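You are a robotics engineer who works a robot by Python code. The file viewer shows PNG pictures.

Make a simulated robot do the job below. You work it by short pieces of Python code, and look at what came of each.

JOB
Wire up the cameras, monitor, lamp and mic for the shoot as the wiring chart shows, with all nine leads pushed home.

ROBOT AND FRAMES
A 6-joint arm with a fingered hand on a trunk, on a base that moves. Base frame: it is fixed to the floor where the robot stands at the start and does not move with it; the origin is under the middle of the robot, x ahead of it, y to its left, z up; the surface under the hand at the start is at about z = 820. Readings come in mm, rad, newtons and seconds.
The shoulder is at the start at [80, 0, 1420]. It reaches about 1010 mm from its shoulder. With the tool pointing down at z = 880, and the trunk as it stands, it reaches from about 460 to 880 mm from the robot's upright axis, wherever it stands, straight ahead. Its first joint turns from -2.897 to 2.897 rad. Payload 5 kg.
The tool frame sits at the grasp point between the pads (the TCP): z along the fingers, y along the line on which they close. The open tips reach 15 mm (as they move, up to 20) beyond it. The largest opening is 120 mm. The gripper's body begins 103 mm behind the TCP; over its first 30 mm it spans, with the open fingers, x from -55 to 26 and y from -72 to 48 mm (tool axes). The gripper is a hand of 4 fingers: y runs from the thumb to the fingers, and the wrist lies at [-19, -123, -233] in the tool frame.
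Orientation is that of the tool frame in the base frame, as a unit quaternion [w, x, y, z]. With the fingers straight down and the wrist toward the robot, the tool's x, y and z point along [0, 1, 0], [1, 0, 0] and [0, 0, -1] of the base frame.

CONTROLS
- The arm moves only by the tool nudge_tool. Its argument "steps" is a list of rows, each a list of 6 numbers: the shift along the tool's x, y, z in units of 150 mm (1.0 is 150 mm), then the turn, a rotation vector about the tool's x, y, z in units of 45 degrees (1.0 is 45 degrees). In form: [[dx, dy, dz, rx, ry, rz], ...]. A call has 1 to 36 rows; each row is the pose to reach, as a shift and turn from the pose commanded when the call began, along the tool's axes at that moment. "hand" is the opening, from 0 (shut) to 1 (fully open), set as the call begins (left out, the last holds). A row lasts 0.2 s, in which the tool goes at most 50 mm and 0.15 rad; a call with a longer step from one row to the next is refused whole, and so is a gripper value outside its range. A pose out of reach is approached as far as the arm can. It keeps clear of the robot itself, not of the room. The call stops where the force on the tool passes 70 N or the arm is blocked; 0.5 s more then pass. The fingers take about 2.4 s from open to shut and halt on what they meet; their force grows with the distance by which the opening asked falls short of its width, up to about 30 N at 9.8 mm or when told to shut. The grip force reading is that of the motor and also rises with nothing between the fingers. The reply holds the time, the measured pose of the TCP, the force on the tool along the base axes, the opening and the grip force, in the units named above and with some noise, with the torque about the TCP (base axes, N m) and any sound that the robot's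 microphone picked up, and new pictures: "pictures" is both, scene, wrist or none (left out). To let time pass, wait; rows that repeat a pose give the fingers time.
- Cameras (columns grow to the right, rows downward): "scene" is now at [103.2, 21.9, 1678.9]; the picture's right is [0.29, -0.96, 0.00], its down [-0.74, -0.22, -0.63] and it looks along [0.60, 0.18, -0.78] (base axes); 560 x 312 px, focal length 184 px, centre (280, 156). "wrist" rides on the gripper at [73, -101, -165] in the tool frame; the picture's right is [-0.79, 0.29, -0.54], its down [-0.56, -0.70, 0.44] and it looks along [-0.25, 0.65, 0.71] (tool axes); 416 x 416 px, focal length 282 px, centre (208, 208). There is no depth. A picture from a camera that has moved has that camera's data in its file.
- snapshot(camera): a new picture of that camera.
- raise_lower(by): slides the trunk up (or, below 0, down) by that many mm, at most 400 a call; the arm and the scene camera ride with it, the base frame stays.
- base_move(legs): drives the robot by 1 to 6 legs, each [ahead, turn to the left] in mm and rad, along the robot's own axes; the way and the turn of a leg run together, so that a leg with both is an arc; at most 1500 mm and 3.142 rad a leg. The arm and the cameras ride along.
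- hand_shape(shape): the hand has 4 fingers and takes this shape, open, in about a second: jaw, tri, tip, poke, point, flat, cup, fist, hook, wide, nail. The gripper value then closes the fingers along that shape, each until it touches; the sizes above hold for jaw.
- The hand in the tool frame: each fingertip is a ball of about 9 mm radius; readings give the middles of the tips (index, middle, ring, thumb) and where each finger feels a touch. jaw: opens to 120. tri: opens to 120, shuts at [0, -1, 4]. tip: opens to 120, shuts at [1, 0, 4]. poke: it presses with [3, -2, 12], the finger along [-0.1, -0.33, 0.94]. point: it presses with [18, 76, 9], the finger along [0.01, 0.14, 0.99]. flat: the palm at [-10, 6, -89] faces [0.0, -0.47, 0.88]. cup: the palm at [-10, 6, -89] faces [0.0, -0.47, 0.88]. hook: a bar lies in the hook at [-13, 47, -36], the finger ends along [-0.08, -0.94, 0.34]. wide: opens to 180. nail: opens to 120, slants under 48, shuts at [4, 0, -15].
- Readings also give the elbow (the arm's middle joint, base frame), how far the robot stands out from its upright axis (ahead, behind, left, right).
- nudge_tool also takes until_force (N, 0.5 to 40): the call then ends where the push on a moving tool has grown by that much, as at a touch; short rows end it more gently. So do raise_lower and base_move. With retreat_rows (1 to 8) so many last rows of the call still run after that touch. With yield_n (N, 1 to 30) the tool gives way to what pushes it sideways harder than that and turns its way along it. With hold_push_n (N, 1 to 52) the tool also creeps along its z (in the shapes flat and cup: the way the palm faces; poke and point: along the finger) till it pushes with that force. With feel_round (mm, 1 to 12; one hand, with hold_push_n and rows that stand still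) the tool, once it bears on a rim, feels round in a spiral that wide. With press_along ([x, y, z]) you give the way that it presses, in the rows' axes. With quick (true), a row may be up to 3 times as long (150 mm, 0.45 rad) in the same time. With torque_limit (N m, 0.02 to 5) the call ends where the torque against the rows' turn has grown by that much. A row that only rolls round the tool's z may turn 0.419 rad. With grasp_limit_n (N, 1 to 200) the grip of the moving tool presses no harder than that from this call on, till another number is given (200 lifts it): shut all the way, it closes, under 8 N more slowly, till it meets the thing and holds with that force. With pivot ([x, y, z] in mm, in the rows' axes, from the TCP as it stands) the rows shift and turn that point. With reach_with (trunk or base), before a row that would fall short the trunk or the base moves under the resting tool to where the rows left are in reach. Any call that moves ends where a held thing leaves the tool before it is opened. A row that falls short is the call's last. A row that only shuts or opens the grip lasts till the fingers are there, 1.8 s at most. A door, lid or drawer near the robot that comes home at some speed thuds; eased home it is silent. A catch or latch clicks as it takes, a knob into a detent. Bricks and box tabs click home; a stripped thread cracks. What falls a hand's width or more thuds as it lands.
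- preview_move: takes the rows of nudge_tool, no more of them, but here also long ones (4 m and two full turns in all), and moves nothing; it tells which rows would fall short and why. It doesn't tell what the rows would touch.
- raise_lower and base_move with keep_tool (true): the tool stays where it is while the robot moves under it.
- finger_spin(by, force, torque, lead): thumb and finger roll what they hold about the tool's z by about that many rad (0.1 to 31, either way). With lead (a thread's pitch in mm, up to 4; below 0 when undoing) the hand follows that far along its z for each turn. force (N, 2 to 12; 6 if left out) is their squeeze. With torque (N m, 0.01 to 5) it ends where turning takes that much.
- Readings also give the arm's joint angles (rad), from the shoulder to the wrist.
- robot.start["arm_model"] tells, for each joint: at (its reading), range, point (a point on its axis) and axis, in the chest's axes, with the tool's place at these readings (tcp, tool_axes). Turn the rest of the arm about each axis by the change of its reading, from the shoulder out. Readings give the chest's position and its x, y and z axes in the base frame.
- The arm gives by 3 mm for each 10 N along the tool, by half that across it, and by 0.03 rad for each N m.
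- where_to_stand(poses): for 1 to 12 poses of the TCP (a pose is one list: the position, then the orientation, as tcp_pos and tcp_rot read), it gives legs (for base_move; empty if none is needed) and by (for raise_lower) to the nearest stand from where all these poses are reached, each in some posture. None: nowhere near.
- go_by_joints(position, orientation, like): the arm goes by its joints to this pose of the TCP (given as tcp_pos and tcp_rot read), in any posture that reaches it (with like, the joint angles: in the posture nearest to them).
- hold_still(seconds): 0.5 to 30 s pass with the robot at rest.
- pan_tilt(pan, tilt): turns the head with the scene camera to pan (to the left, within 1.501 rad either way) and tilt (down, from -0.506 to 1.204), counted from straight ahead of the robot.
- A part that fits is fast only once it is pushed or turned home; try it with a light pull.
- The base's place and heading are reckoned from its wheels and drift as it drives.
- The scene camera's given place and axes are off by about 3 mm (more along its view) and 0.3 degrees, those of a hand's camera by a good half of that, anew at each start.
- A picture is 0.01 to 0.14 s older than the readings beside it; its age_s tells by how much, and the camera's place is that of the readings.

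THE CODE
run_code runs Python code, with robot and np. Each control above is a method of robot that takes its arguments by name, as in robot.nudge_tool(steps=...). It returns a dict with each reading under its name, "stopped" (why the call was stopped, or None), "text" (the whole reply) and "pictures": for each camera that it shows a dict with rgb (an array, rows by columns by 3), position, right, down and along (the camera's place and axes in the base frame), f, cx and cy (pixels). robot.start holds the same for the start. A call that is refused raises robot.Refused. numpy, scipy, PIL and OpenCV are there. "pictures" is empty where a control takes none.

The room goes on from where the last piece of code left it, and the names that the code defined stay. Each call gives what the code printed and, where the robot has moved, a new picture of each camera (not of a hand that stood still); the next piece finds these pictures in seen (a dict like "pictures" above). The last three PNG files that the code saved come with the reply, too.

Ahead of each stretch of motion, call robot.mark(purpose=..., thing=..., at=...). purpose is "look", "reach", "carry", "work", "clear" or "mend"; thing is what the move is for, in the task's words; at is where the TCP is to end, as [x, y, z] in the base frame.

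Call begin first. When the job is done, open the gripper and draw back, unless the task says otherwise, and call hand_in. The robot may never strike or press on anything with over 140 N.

Request:
begin()

```text
The code runs in /workdir/runs/start0.
clock: 0.0
tcp_pos: [673.1, 240.3, 1197.1]
tcp_rot: [0.0, 0.707, 0.707, -0.001]
contact_force: [-0.7, 0.1, 0.4]
ft_torque: [0.0, -0.01, 0.03]
width: 119.6
finger_force: 0.1
shape: jaw
fingertips: [[8.4, 67.7, 3.6], [-13.4, 69.3, 5.2], [-36.1, 68.2, -0.2], [0.0, -69.3, 3.2]]
joint angles: [-0.44, 0.778, 0.0, 1.831, -0.284, -1.995, 0.239]
elbow: [366.1, 132.7, 1155.5]
trunk travel left (down, up): [-699.0, 141.0]
robot x, y, heading: [1.6, -3.3, 0.005]
stands out: [765.0, 296.0, 338.0, 338.0]
chest position: [-1.2, 0.2, 1419.3]
chest axes: [[1.0, 0.0, -0.0001], [0.0, 1.0, -0.0001], [0.0001, 0.0001, 1.0]]
head pan, tilt: [0.29, 0.888]
at 0 s; pictures: scene, wrist
```

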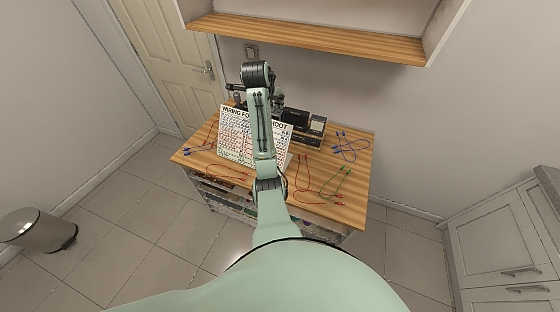

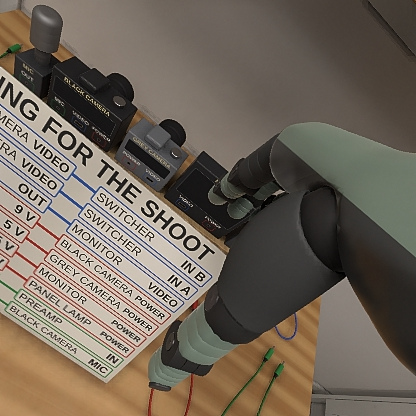

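```python
import numpy as np, cv2, json
from PIL import Image
print(robot.start.keys())
for k,v in robot.start.items():
    if k!='pictures': print(k, v)
for c,p in robot.start['pictures'].items():
    print(c,{k:v for k,v in p.items() if k!='rgb'})
def big(p,name,box=None,s=3):
    im=p['rgb'] if isinstance(p,dict) else p
    if box: im=im[box[1]:box[3],box[0]:box[2]]
    im=cv2.resize(np.ascontiguousarray(im),None,fx=s,fy=s,interpolation=cv2.INTER_CUBIC)
    Image.fromarray(im).save(name)
big(robot.start['pictures']['scene'],'s.png',(150,60,400,260),5)
big(robot.start['pictures']['wrist'],'w.png',None,3)
```

```text
dict_keys(['stopped', 'text', 'clock', 'tcp_pos', 'tcp_rot', 'contact_force', 'ft_torque', 'width', 'finger_force', 'shape', 'fingertips', 'joint angles', 'elbow', 'trunk travel left (down, up)', 'robot x, y, heading', 'stands out', 'chest position', 'chest axes', 'head pan, tilt', 'pictures', 'arm_model'])
stopped None
text clock: 0.0
tcp_pos: [673.1, 240.3, 1197.1]
tcp_rot: [0.0, 0.707, 0.707, -0.001]
contact_force: [-0.7, 0.1, 0.4]
ft_torque: [0.0, -0.01, 0.03]
width: 119.6
finger_force: 0.1
shape: jaw
fingertips: [[8.4, 67.7, 3.6], [-13.4, 69.3, 5.2], [-36.1, 68.2, -0.2], [0.0, -69.3, 3.2]]
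joint angles: [-0.44, 0.778, 0.0, 1.831, -0.284, -1.995, 0.239]
elbow: [366.1, 132.7, 1155.5]
trunk travel left (down, up): [-699.0, 141.0]
robot x, y, heading: [1.6, -3.3, 0.005]
stands out: [765.0, 296.0, 338.0, 338.0]
chest position: [-1.2, 0.2, 1419.3]
chest axes: [[1.0, 0.0, -0.0001], [0.0, 1.0, -0.0001], [0.0001, 0.0001, 1.0]]
head pan, tilt: [0.29, 0.888]
clock 0.0
tcp_pos [673.1, 240.3, 1197.1]
tcp_rot [0.0, 0.707, 0.707, -0.001]
contact_force [-0.7, 0.1, 0.4]
ft_torque [0.0, -0.01, 0.03]
width 119.6
finger_force 0.1
shape jaw
fingertips [[8.4, 67.7, 3.6], [-13.4, 69.3, 5.2], [-36.1, 68.2, -0.2], [0.0, -69.3, 3.2]]
joint angles [-0.44, 0.778, 0.0, 1.831, -0.284, -1.995, 0.239]
elbow [366.1, 132.7, 1155.5]
trunk travel left (down, up) [-699.0, 141.0]
robot x, y, heading [1.6, -3.3, 0.005]
stands out [765.0, 296.0, 338.0, 338.0]
chest position [-1.2, 0.2, 1419.3]
chest axes [[1.0, 0.0, -0.0001], [0.0, 1.0, -0.0001], [0.0001, 0.0001, 1.0]]
head pan, tilt [0.29, 0.888]
arm_model {'at': [-0.44035, 0.77859, 0.0, 1.83015, -0.28501, -1.99456, 0.23998], 'range': [[-2.86234, 2.86234], [-1.15192, 2.16421], [0.0, 0.0], [0.03491, 2.56563], [-2.86234, 2.86234], [-2.00713, 2.00713], [-3.00197, 3.00197]], 'point': [[79.8, -0.1, 105.1], [79.8, -0.1, 0.1], [157.4, 36.4, -86.9], [363.4, 133.5, -262.5], [443.6, 171.2, -188.5], [549.8, 221.3, 10.6], [591.9, 221.3, -45.3]], 'axis': [[0.0001, 0.0001, -1.0], [0.4262, -0.9046, 0.0], [0.0, 0.0, 0.0], [0.4262, -0.9046, 0.0], [0.4595, 0.2165, 0.8614], [0.1899, -0.9714, 0.1428], [0.6019, 0.0002, -0.7986]], 'slides': [False, False, False, False, False, False, False], 'tcp': [672.7, 240.8, -222.4], 'tool_axes': [[-0.0001, 1.0, 0.0002], [1.0, 0.0001, 0.0001], [0.0001, 0.0002, -1.0]]}
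scene {'position': array([ 103.2,   21.9, 1678.9]), 'right': array([ 2.857e-01, -9.583e-01,  1.000e-04]), 'down': array([-0.7433, -0.2217, -0.6311]), 'along': array([ 0.6048,  0.1803, -0.7757]), 'f': 184.1, 'cx': 280.0, 'cy': 156.0, 'age_s': 0.106}
wrist {'position': array([ 571. ,  314.1, 1362.8]), 'right': array([ 0.2883, -0.7895,  0.5418]), 'down': array([-0.7005, -0.5596, -0.4427]), 'along': array([ 0.6529, -0.2519, -0.7144]), 'f': 282.2, 'cx': 208.0, 'cy': 208.0, 'age_s': 0.093}
at 0 s; pictures: s.png, w.png
```

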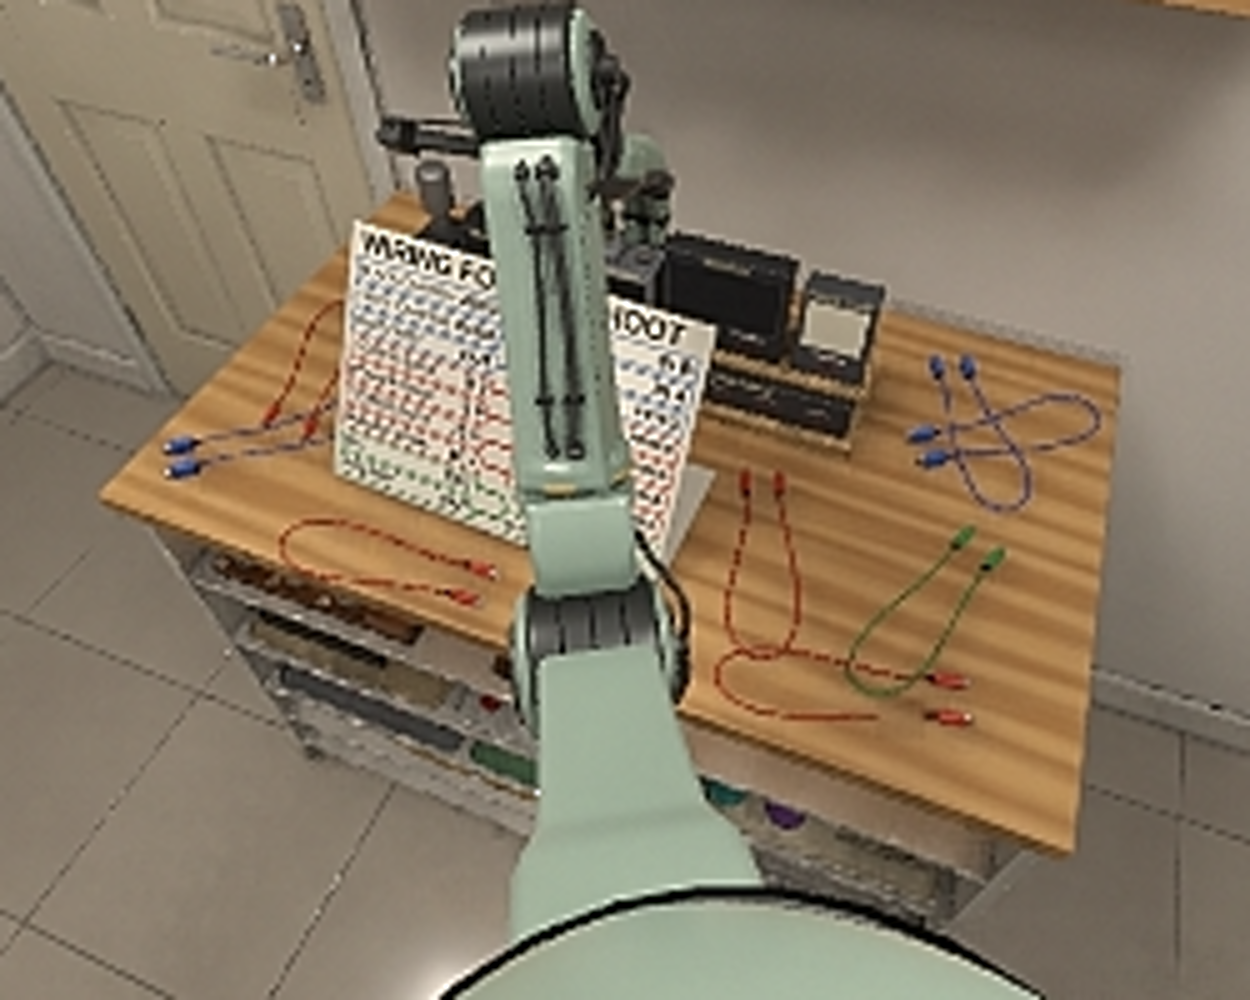

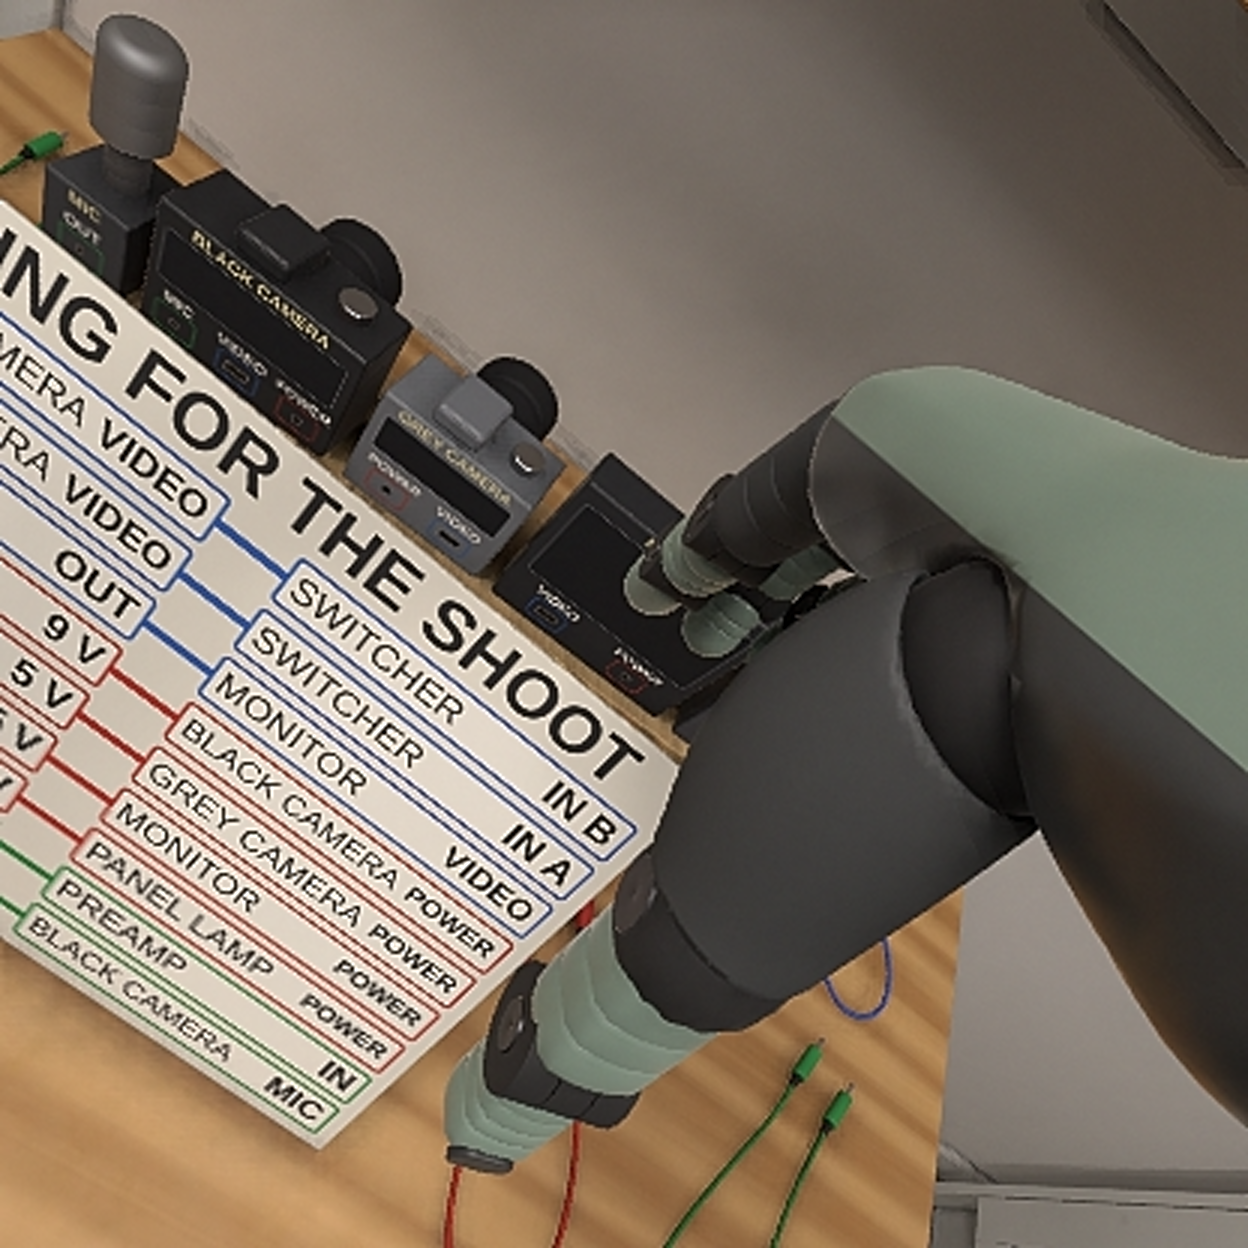

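```python
from scipy.spatial.transform import Rotation as Rot
def avg(cam,n=8):
    ims=[]
    for i in range(n):
        r=robot.snapshot(camera=cam); p=r['pictures'][cam]; ims.append(p['rgb'].astype(np.float32))
    q=dict(p); q['rgb']=np.clip(np.mean(ims,0),0,255).astype(np.uint8); return q
def ray(p,u,v):
    d=np.array(p['along'])+np.array(p['right'])*(u-p['cx'])/p['f']+np.array(p['down'])*(v-p['cy'])/p['f']
    return np.array(p['position'],float),d/np.linalg.norm(d)
def onz(p,u,v,z=820):
    o,d=ray(p,u,v); return o+d*(z-o[2])/d[2]
def proj(p,X):
    X=np.array(X,float)-p['position']; z=X@p['along']
    return np.stack([p['cx']+p['f']*(X@p['right'])/z,p['cy']+p['f']*(X@p['down'])/z],-1)
def tri(obs):
    A=np.zeros((3,3));b=np.zeros(3)
    for p,u,v in obs:
        o,d=ray(p,u,v);M=np.eye(3)-np.outer(d,d);A+=M;b+=M@o
    X=np.linalg.solve(A,b)
    return X,[np.round(proj(p,X)-[u,v],1) for p,u,v in obs]
np.set_printoptions(precision=1,suppress=True)
import time
t=time.time()
S0=avg('scene',6); W0=avg('wrist',6)
print(time.time()-t)
r=robot.snapshot(camera='scene'); print(r['text'])
def sp(u,v): return (150+u/5,60+v/5)
for n,(u,v) in dict(fl=(100,495),fr=(1075,853),br=(1120,368),bl=(397,195),chartBL=(333,472),chartBR=(660,592),foot=(715,470)).items():
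    print(n,onz(S0,*sp(u,v)))
big(S0,'s.png',(150,60,400,260),5)
big(W0,'w.png',None,3)
```

```text
6.733985900878906
taken
fl [564.3 840.6 820. ]
fr [ 465.9 -271.2  820. ]
br [1136.9 -324.7  820. ]
bl [1222.7  780.2  820. ]
chartBL [675.1 593.1 820. ]
chartBR [624.6 165.9 820. ]
foot [810.4 150.4 820. ]
at 0 s; pictures: s.png, w.png
```

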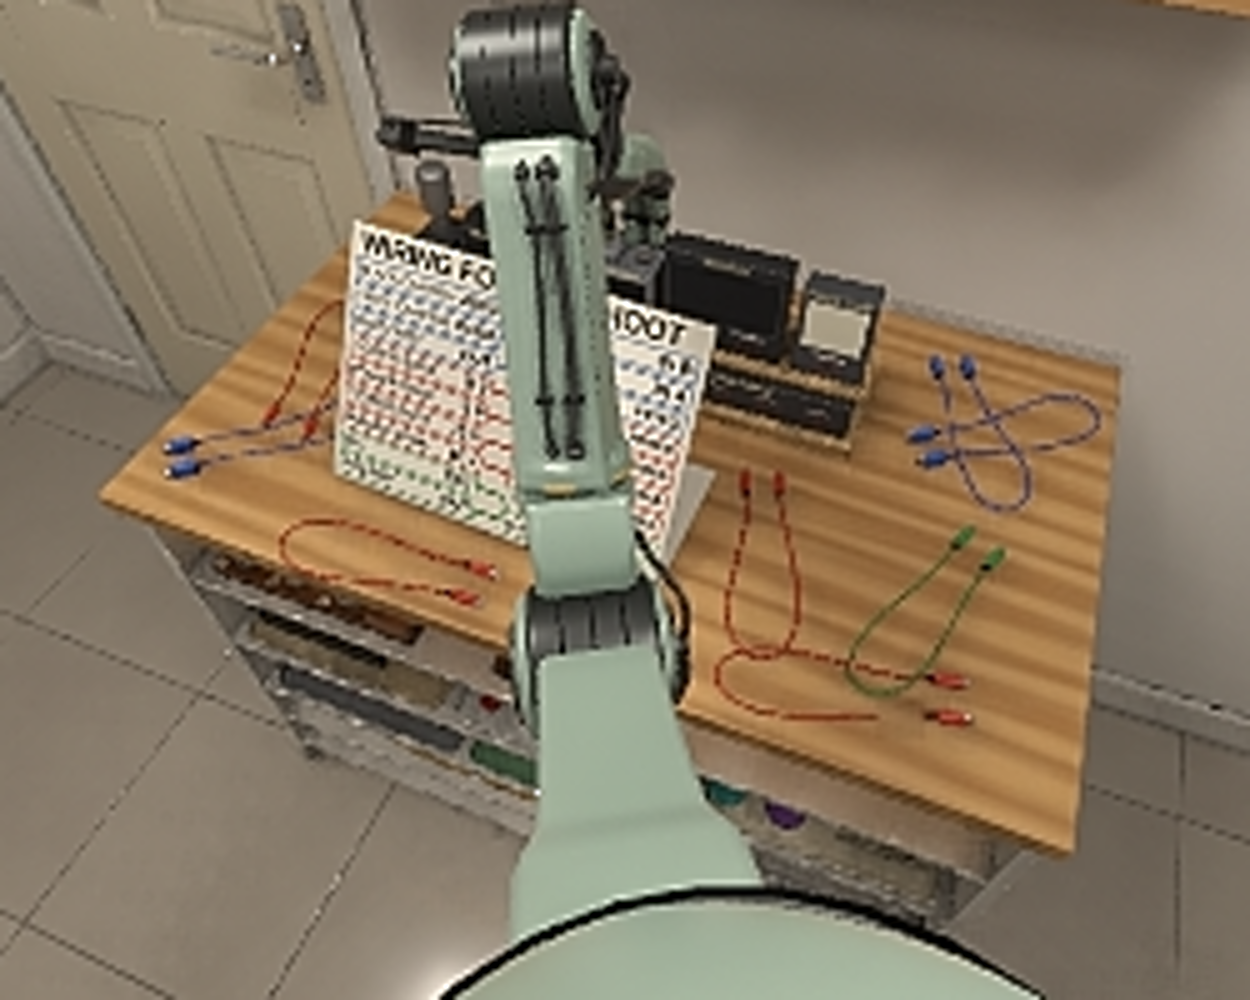

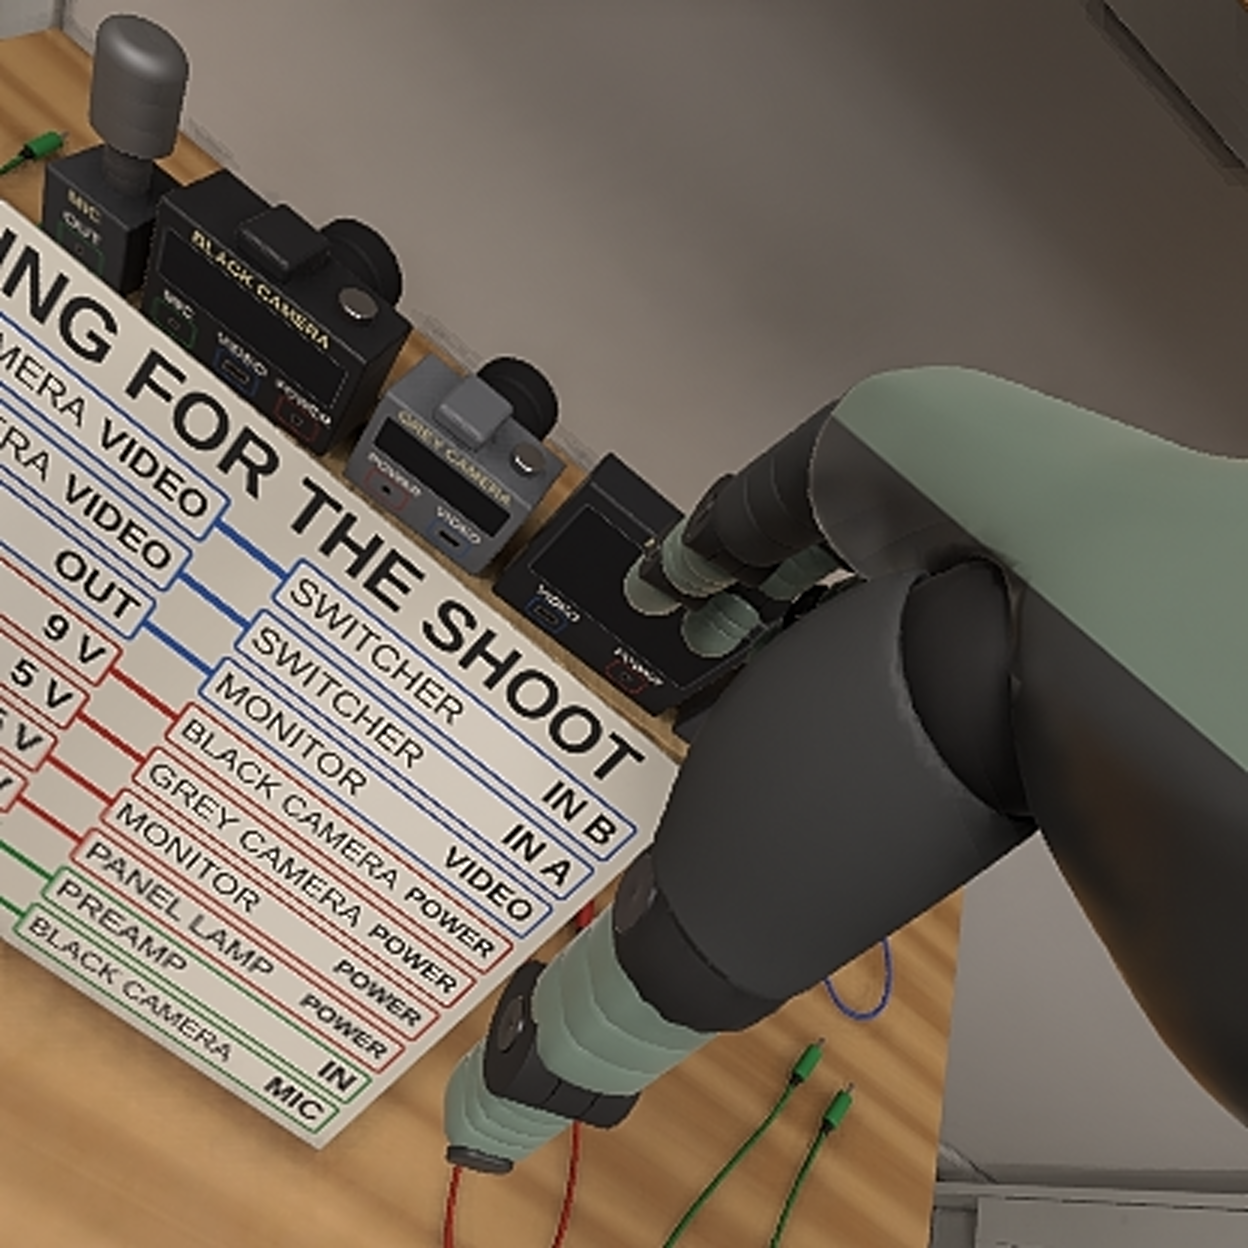

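```python
def wp(u,v): return (u/3,v/3)
print('chartTR',tri([(S0,*sp(715,325)),(W0,*wp(688,768))]))
print('chartBR',onz(W0,*wp(318,1148)))
print('mic top',tri([(S0,*sp(432,170)),(W0,*wp(140,40))]))
print('green plug',tri([(S0,*sp(963,538)),(W0,*wp(807,1062))]),tri([(S0,*sp(993,560)),(W0,*wp(837,1108))]))
print('monitor TL back',tri([(S0,*sp(675,233)),(W0,*wp(612,453))]))
print('monitor BR front',tri([(S0,*sp(778,365)),(W0,*wp(657,714))]))
print('rack BR',onz(S0,*sp(850,455)))
for n,(u,v) in dict(b1=(180,445),b2=(182,468),r1=(272,415),r2=(311,428),r3=(483,570),r4=(466,597),r5=(745,483),r6=(779,485),r7=(950,681),r8=(953,717),g1=(963,538),g2=(993,560),b3=(937,366),b4=(967,366),b5=(922,435),b6=(932,459)).items():
    print(n,onz(S0,*sp(u,v),826))
print('g3',onz(W0,*wp(43,145),826))
for z in (1050,1100,1150): print(z,onz(S0,*sp(355,220),z),onz(S0,*sp(715,325),z))
Image.fromarray(cv2.resize(S0['rgb'],None,fx=2.5,fy=2.5,interpolation=cv2.INTER_CUBIC)).save('s.png')
```

```text
chartTR (array([ 784.6,  157.5, 1072.6]), [array([ 0.1, -0.3]), array([-0.8,  0.6])])
chartBR [623.8 170.7 820. ]
mic top (array([1295.2,  751. ,  826.6]), [array([ 0., -0.]), array([-0.1,  0. ])])
green plug (array([ 797.8, -148.3,  821.2]), [array([ 0.5, -0.7]), array([-1.7,  1.1])]) (array([ 778.1, -183.7,  820.2]), [array([ 0.6, -0.8]), array([-1.9,  1.3])])
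monitor TL back (array([ 971.8,  249.4, 1036. ]), [array([ 0.2, -0.8]), array([-1.7,  1.9])])
monitor BR front (array([932.2, 104.1, 901.9]), [array([ 0.4, -0.7]), array([-1.8,  1.3])])
rack BR [881.2  -2.9 820. ]
b1 [655.9 791.2 826. ]
b2 [624.6 766.9 826. ]
r1 [733.1 709.5 826. ]
r2 [727.3 650.8 826. ]
r3 [592.4 360.5 826. ]
r4 [554.8 364.4 826. ]
r5 [796.1 110.4 826. ]
r6 [804.7  70.9 826. ]
r7 [ 603.3 -146.6  826. ]
r8 [ 564.6 -152.9  826. ]
g1 [ 788.4 -145.   826. ]
g2 [ 767.3 -179.4  826. ]
b3 [1064.2  -89.4  826. ]
b4 [1075.6 -127.6  826. ]
b5 [934.  -83.5 826. ]
b6 [897.9 -99.3 826. ]
g3 [1117.8  703.7  826. ]
1050 [ 864.4  600.9 1050. ] [ 807.9  162.8 1050. ]
1100 [ 803.9  554.8 1100. ] [ 751.9  151.6 1100. ]
1150 [ 743.4  508.8 1150. ] [ 695.9  140.4 1150. ]
at 0 s; pictures: s.png
```

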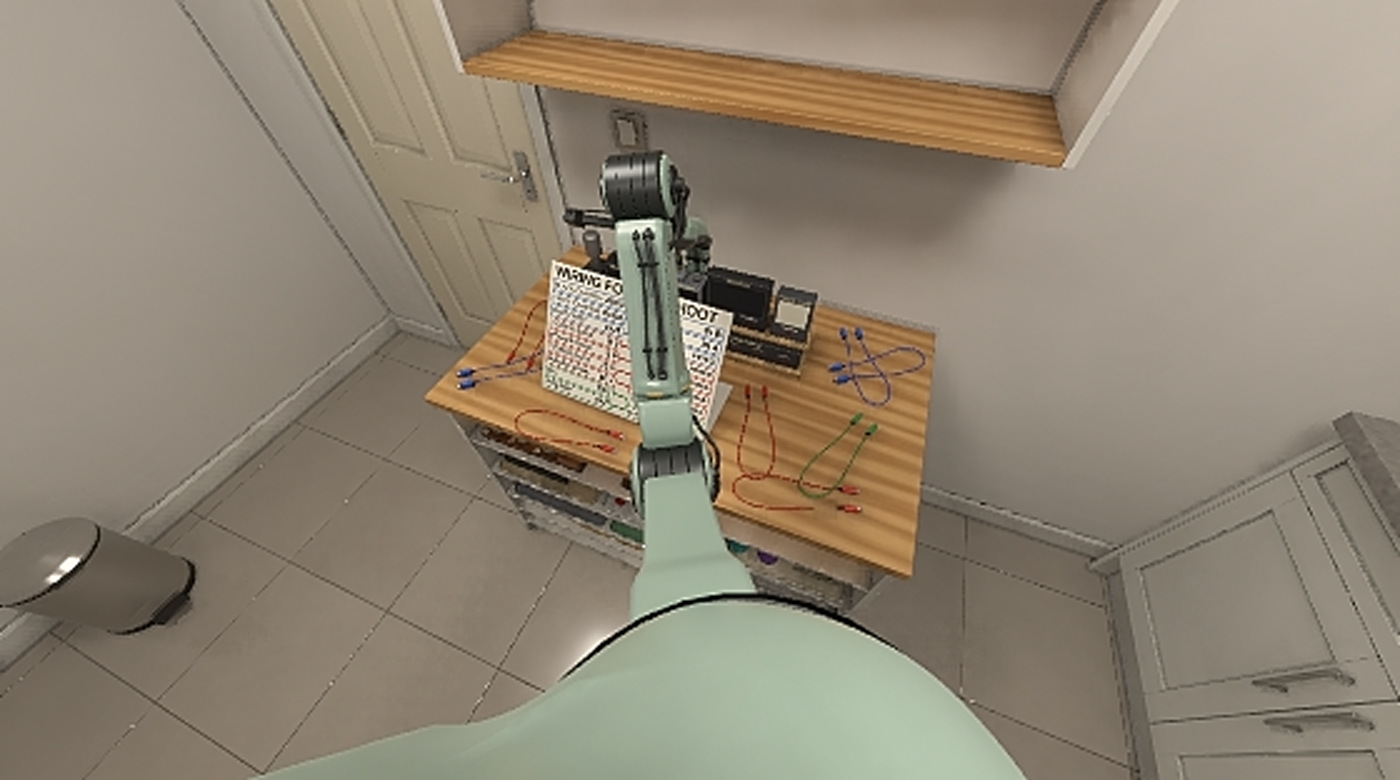

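```python
AM=robot.start['arm_model']
AT=np.array(AM['at']);RNG=np.array(AM['range']);PT=np.array(AM['point']);AX=np.array(AM['axis'])
TCP0=np.array(AM['tcp']);TA0=np.array(AM['tool_axes']).T
TA0=Rot.from_matrix(TA0).as_matrix()
def q2R(q): return Rot.from_quat([q[1],q[2],q[3],q[0]]).as_matrix()
def R2q(R):
    q=Rot.from_matrix(R).as_quat(); return [float(q[3]),float(q[0]),float(q[1]),float(q[2])]
def Rx(a): return Rot.from_rotvec([np.radians(a),0,0]).as_matrix()
def Ry(a): return Rot.from_rotvec([0,np.radians(a),0]).as_matrix()
def Rz(a): return Rot.from_rotvec([0,0,np.radians(a)]).as_matrix()
def rodr(a,t):
    K=np.array([[0,-a[2],a[1]],[a[2],0,-a[0]],[-a[1],a[0],0]]); return np.eye(3)+np.sin(t)*K+(1-np.cos(t))*K@K
AXn=[a/np.linalg.norm(a) if np.linalg.norm(a)>0 else a for a in AX]
def fk(q,chest=None):
    R=np.eye(3);t=np.zeros(3);pts=[];axs=[]
    for i in range(7):
        pts.append(R@PT[i]+t);axs.append(R@AXn[i])
        if i==2: continue
        Ri=rodr(AXn[i],q[i]-AT[i]); t=R@(PT[i]-Ri@PT[i])+t; R=R@Ri
    p=R@TCP0+t;Rt=R@TA0;pts=np.array(pts);axs=np.array(axs)
    if chest is not None:
        cp,cR=chest; p=cR@p+cp;Rt=cR@Rt;pts=pts@cR.T+cp;axs=axs@cR.T
    return p,Rt,pts,axs
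JI=[0,1,3,4,5,6]
def ik(p,R,q0,chest,it=60):
    q=np.array(q0,float)
    for k in range(it):
        pp,RR,pts,axs=fk(q,chest)
        e=np.r_[(p-pp)/300,Rot.from_matrix(R@RR.T).as_rotvec()]
        if np.linalg.norm(e)<1e-4: break
        J=np.array([np.r_[np.cross(axs[i],pp-pts[i])/300,axs[i]] for i in JI]).T
        dq=J.T@np.linalg.solve(J@J.T+1e-3*np.eye(6),e)
        dq*=min(1,0.4/np.abs(dq).max())
        q[JI]+=dq; q=np.clip(q,RNG[:,0],RNG[:,1])
    return q,np.linalg.norm(e[:3])*300,np.degrees(np.linalg.norm(e[3:]))
class St: pass
st=St()
def upd(r,sync=False):
    st.r=r; st.p=np.array(r['tcp_pos'],float); st.R=q2R(r['tcp_rot']); st.q=np.array(r['joint angles'])
    st.chest=(np.array(r['chest position']),np.array(r['chest axes']).T)
    if sync: st.cp=st.p.copy(); st.cR=st.R.copy()
upd(robot.start,True)
print(fk(st.q,st.chest)[:2])
TH=np.radians(-5.05); U=np.array([np.cos(TH),np.sin(TH),0]); V=np.array([-np.sin(TH),np.cos(TH),0]); Z=np.array([0,0,1.])
def onplane(p,u,v,n,c):
    o,d=ray(p,u,v); return o+d*(c-o@n)/(d@n)
def T(X): X=np.array(X,float); return np.stack([X@U,X@V,X[...,2]],-1)
def B(u,v=None,z=None):
    if v is None: u,v,z=u
    return u*U+v*V+z*Z
for n,X in dict(fl=[564.3,840.6,820],fr=[465.9,-271.2,820],br=[1136.9,-324.7,820],bl=[1222.7,780.2,820]).items(): print(n,T(X))
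print('floor-wall',T(onz(S0,1000/2.5,523/2.5,0)),T(onz(S0,1090/2.5,560/2.5,0)))
for w in (1180,1220):
    a=onplane(S0,535/2.5,30/2.5,U,w);b=onplane(S0,1057/2.5,95/2.5,U,w);print(T(a),T(b))
    print(' front',T(onz(S0,465/2.5,66/2.5,a[2])),T(onz(S0,1065/2.5,160/2.5,a[2])))
print([m for m in dir(robot) if not m.startswith('_')])
```

```text
(array([ 671.2,  240.8, 1196.6]), array([[-0.,  1., -0.],
       [ 1.,  0.,  0.],
       [ 0., -0., -1.]]))
fl [488.1 887.  820. ]
fr [ 488.  -229.1  820. ]
br [1161.1 -223.4  820. ]
bl [1149.3  884.8  820. ]
floor-wall [1185.2 -767.7   -0. ] [ 1154.3 -1068.4     0. ]
[1180.   868.1 1379.9] [1180.  -215.4 1378.9]
 front [ 917.8  850.7 1379.9] [ 906.  -203.7 1379.9]
[1220.   899.2 1368.8] [1220.  -224.5 1367.8]
 front [ 948.1  881.1 1368.8] [ 935.9 -212.4 1368.8]
['Refused', 'start']
at 0 s; pictures: none, as the robot has not moved
```

```python
from scipy.spatial.transform import Slerp
from scipy.interpolate import CubicSpline, PchipInterpolator
def rows_of(poses):
    out=[]
    for p,R in poses:
        d=st.cR.T@(np.array(p)-st.cp)/150; w=Rot.from_matrix(st.cR.T@R).as_rotvec()/(np.pi/4)
        out.append([float(x) for x in np.r_[d,w]])
    return out
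def dense(wps,start=None,blend=40,N=400):
    # polyline through waypoints with rounded corners
    P=[np.array(start[0] if start else st.cp,float)]+[np.array(w[0],float) for w in wps]
    Rs=[start[1] if start else st.cR]+[w[1] for w in wps]
    L=[max(np.linalg.norm(P[i+1]-P[i]),333*np.linalg.norm(Rot.from_matrix(Rs[i].T@Rs[i+1]).as_rotvec()),1e-3) for i in range(len(P)-1)]
    s=np.r_[0,np.cumsum(L)]; P=np.array(P); sl=Slerp(s,Rot.from_matrix(np.array(Rs)))
    ss=np.linspace(0,s[-1],N); out=[]
    for x in ss:
        h=min(blend,x,s[-1]-x); xs=np.clip(x+np.linspace(-h,h,9),0,s[-1])
        p=np.array([np.interp(xs,s,P[:,k]).mean() for k in range(3)])
        out.append((p,sl(xs).mean().as_matrix()))
    return out
def plan(wps,v=40,w=0.12,start=None,blend=40,ease=True):
    D=dense(wps,start,blend)
    c=[0]
    for a,b in zip(D[:-1],D[1:]):
        c.append(c[-1]+max(np.linalg.norm(b[0]-a[0])/v,np.linalg.norm(Rot.from_matrix(a[1].T@b[1]).as_rotvec())/w,1e-9))
    c=np.array(c); tot=c[-1]
    n=max(1,int(np.ceil(tot+(1.2 if ease and tot>1 else 0))))
    wt=np.ones(n)
    if ease and n>=3: wt[0]=0.5; wt[-1]=0.3
    tt=np.cumsum(wt)/wt.sum()*tot
    out=[]
    for t in tt:
        f=np.interp(t,c,np.arange(len(D))); i=min(int(f),len(D)-2); a=f-i
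        R=D[i][1]@Rot.from_rotvec(a*Rot.from_matrix(D[i][1].T@D[i+1][1]).as_rotvec()).as_matrix()
        out.append((D[i][0]*(1-a)+D[i+1][0]*a,R))
    return out
def brief(r):
    keys=['clock','tcp_pos','contact_force','ft_torque','width','finger_force','joint angles']
    skip=('tcp_rot','elbow','trunk travel','robot x','stands out','chest','head pan','shape','fingertips','at ')
    print(' | '.join(l for l in r['text'].split('\n') if not l.startswith(skip)))
def run(poses,hand=None,quiet=False,**kw):
    r=None
    for i in range(0,len(poses),36):
        ch=poses[i:i+36]; a=dict(steps=rows_of(ch),**kw)
        if hand is not None: a['hand']=float(hand)
        r=robot.nudge_tool(**a); upd(r)
        if r['stopped'] or any(k in kw for k in ('hold_push_n','yield_n')) or np.linalg.norm(st.p-ch[-1][0])>12:
            upd(r,True)
            if r['stopped']: print('STOPPED',r['stopped']); break
        else: st.cp=np.array(ch[-1][0],float); st.cR=ch[-1][1].copy()
    if not quiet: brief(r)
    return r
def simq(poses,q0=None,chest=None,show=True):
    q=st.q.copy() if q0 is None else np.array(q0); chest=chest or st.chest; qs=[];worst=0
    for p,R in poses:
        q,e,a=ik(np.array(p,float),R,q,chest); qs.append(q.copy()); worst=max(worst,e,a*3)
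    qs=np.array(qs)
    if show: print('n',len(qs),'worst',round(worst,1),'qend',np.round(qs[-1],2).tolist(),'maxstep',np.round(np.abs(np.diff(np.vstack([st.q if q0 is None else q0,qs]),axis=0)).max(),2))
    return qs
def mark(purpose,thing,at): robot.mark(purpose=purpose,thing=thing,at=[float(round(x,1)) for x in at])
R1=Rz(17)@st.cR@Rx(5); p1=np.array([610,490,1190.])
P=plan([(p1,R1)]); simq(P)
print(robot.preview_move(steps=rows_of(P))['text'])
```

```text
n 8 worst 0.0 qend [-0.79, 0.96, 0.0, 1.4, -0.26, -1.85, 0.35] maxstep 0.09
every row is in reach
fingertips at the last pose, as now bent (base frame): [[672.0, 518.0, 1181.0], [679.0, 497.0, 1180.0], [686.0, 476.0, 1185.0], [544.0, 470.0, 1195.0]]
at 0 s; pictures: scene, wrist
```

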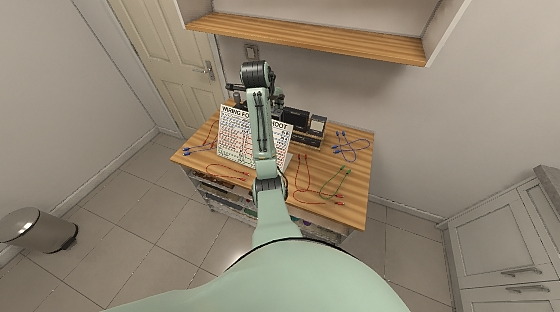

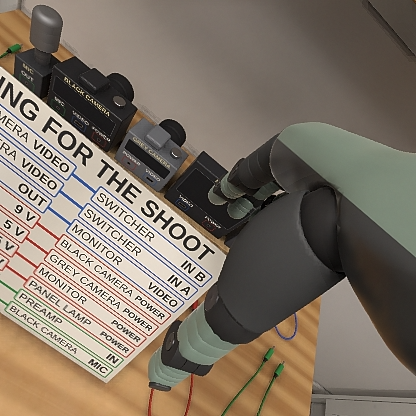

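```python
mark('look','wiring chart',p1)
r=run(P)
S1=avg('scene',4); W1=avg('wrist',4)
big(S1,'s.png',(150,60,400,260),5)
big(W1,'w.png',None,3)
```

```text
clock: 2.1 | tcp_pos: [608.7, 492.0, 1191.1] | contact_force: [-0.1, -0.7, -0.2] | ft_torque: [0.02, -0.02, 0.02] | width: 120.0 | finger_force: 0.1 | joint angles: [-0.791, 0.962, 0.0, 1.401, -0.264, -1.85, 0.356] | joints allow a turn about the tool's z of: [0.873, -1.745]
at 2 s; pictures: scene, wrist, s.png, w.png
```

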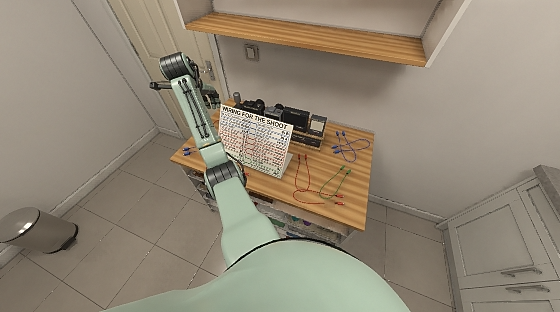

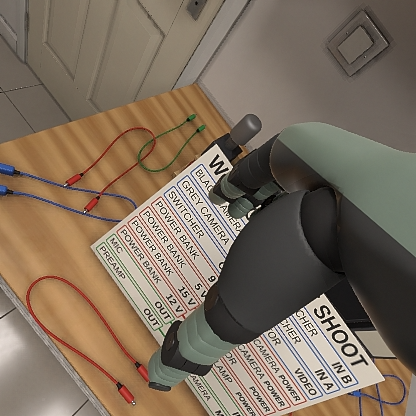

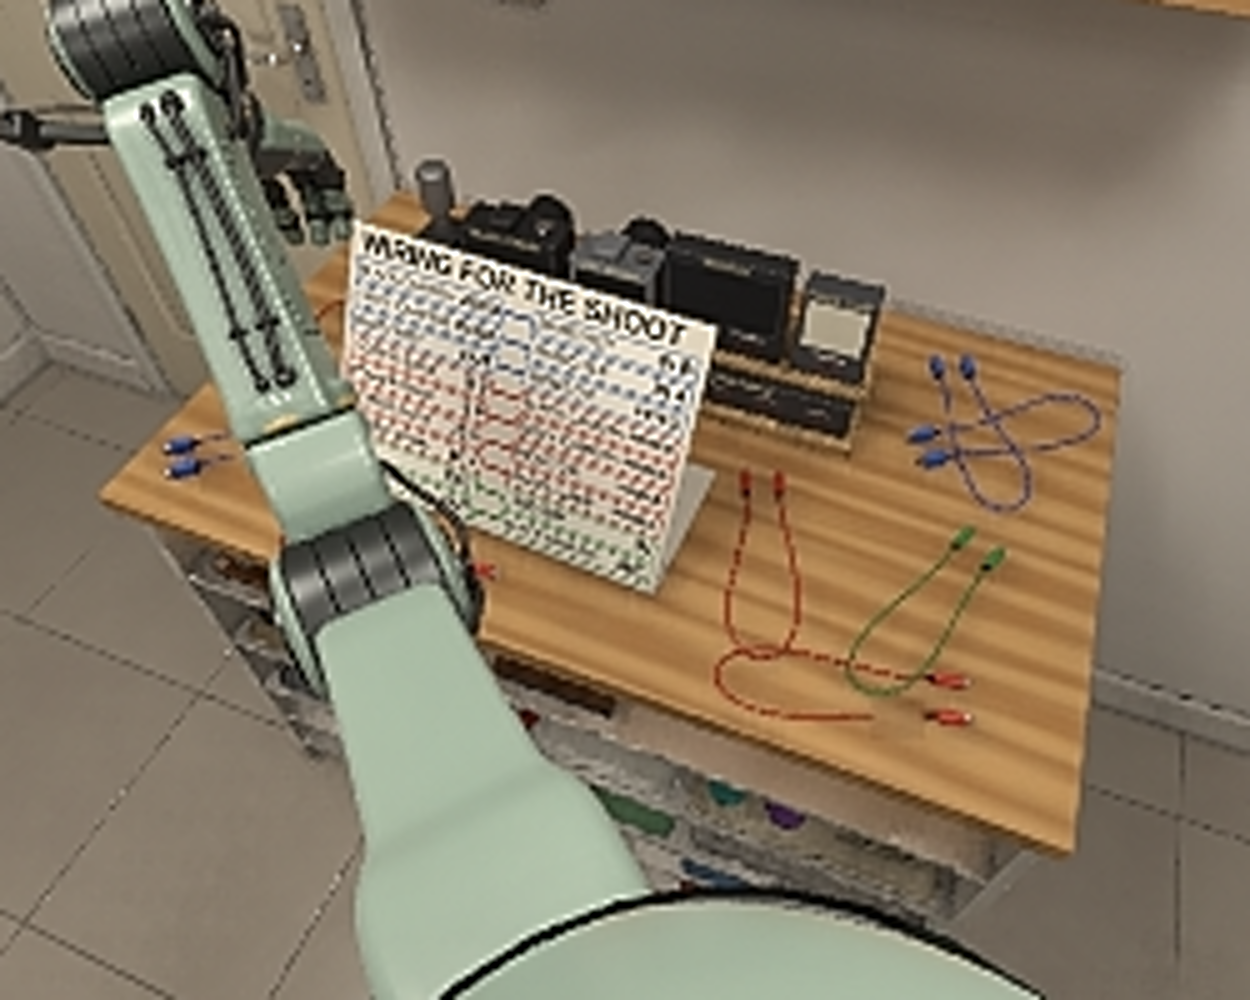

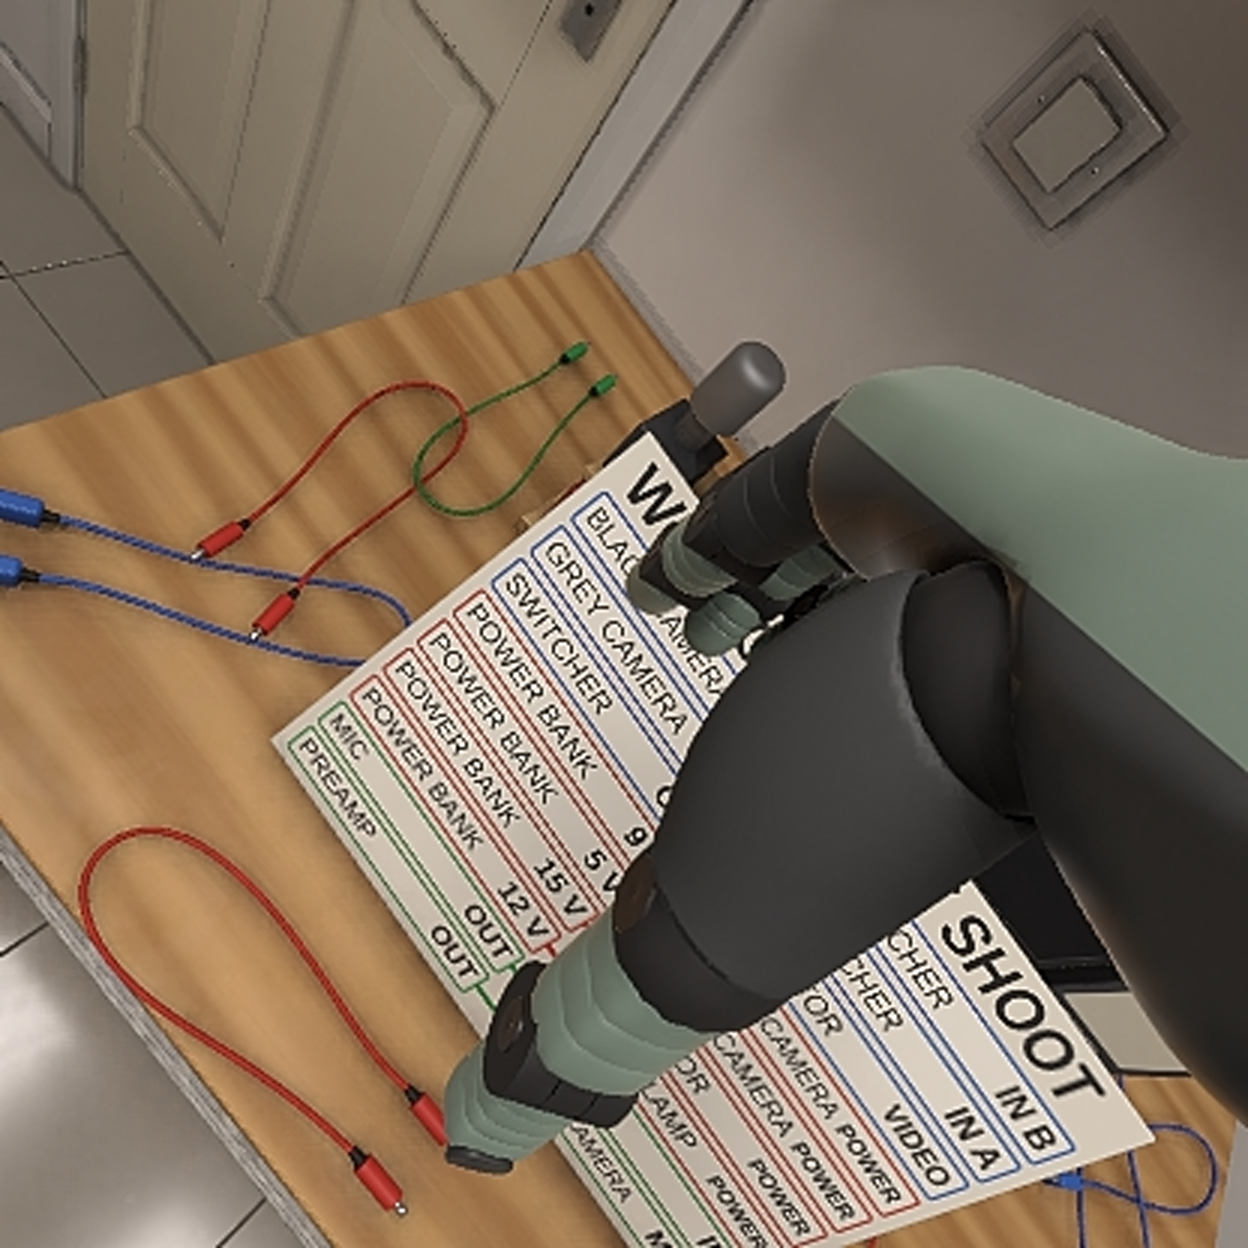

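```python
def triT(obs):
    X,e=tri(obs); return T(X),[x.tolist() for x in e]
print('chartTR',triT([(W1,*wp(1155,1138)),(W0,*wp(688,768)),(S1,*sp(716,325))]))
print('chartTL',triT([(W1,*wp(649,432)),(S1,*sp(355,220))]))
print('chartBL',triT([(W1,*wp(271,741)),(S0,*sp(333,472))]),T(onz(W1,*wp(271,741))))
print('mic',triT([(W1,*wp(760,368)),(W0,*wp(140,42))]))
print('g3',triT([(W1,*wp(603,386)),(W0,*wp(43,145))]))
print('table BL',triT([(W1,*wp(588,250)),(W0,*wp(55,30))]))
print('rack left',T(onz(W1,*wp(520,528))))
def rect(p,org,ex,ey,w,h,s,interp=cv2.INTER_CUBIC):
    gx,gy=np.meshgrid((np.arange(int(w*s))+.5)/s,(np.arange(int(h*s))+.5)/s)
    X=np.array(org)+gx[...,None]*ex+gy[...,None]*ey
    uv=(proj(p,X)-0.5).astype(np.float32); zz=(X-p['position'])@p['along']; uv[zz<1]=-10
    return cv2.remap(np.ascontiguousarray(p['rgb']),uv[...,0],uv[...,1],interp)
def top(p,u0,u1,v0,v1,z=823,s=1,grid=50):
    im=rect(p,B(u1,v1,z),-V,-U,v1-v0,u1-u0,s)
    if grid:
        for u in np.arange(np.ceil(u0/grid)*grid,u1,grid):
            y=int((u1-u)*s); cv2.line(im,(0,y),(8,y),(255,255,0),1); cv2.putText(im,str(int(u)),(10,y+4),0,0.4,(255,255,0),1)
        for v in np.arange(np.ceil(v0/grid)*grid,v1,grid):
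            x=int((v1-v)*s); cv2.line(im,(x,0),(x,8),(255,255,0),1); cv2.putText(im,str(int(v)),(x-12,20),0,0.4,(255,255,0),1)
    return im
def save(im,n): Image.fromarray(im).save(n)
save(top(W1,460,1200,-260,920,s=1.1),'a.png'); save(top(S1,460,1200,-260,920,s=1.1),'b.png')
big(S1,'s.png',(265,100,335,185),14)
```

```text
chartTR (array([ 756. ,  224.1, 1084.7]), [[-2.6, -4.0], [2.9, 5.2], [-0.4, -0.6]])
chartTL (array([ 771.4,  640. , 1084.5]), [[-0.6, 0.5], [0.1, -0.2]])
chartBL (array([618.9, 646. , 825.2]), [[-1.0, 0.2], [0.2, -0.2]]) [622.2 645.9 820. ]
mic (array([ 932.1,  648.6, 1053.7]), [[0.4, -0.5], [-0.2, 0.8]])
g3 (array([971.9, 732.2, 905.3]), [[0.8, -1.1], [-0.5, 1.6]])
table BL (array([1167.2,  893.6,  821.9]), [[-0.1, 0.1], [0.1, -0.2]])
rack left [879.4 682.2 820. ]
at 2 s; pictures: a.png, b.png, s.png
```

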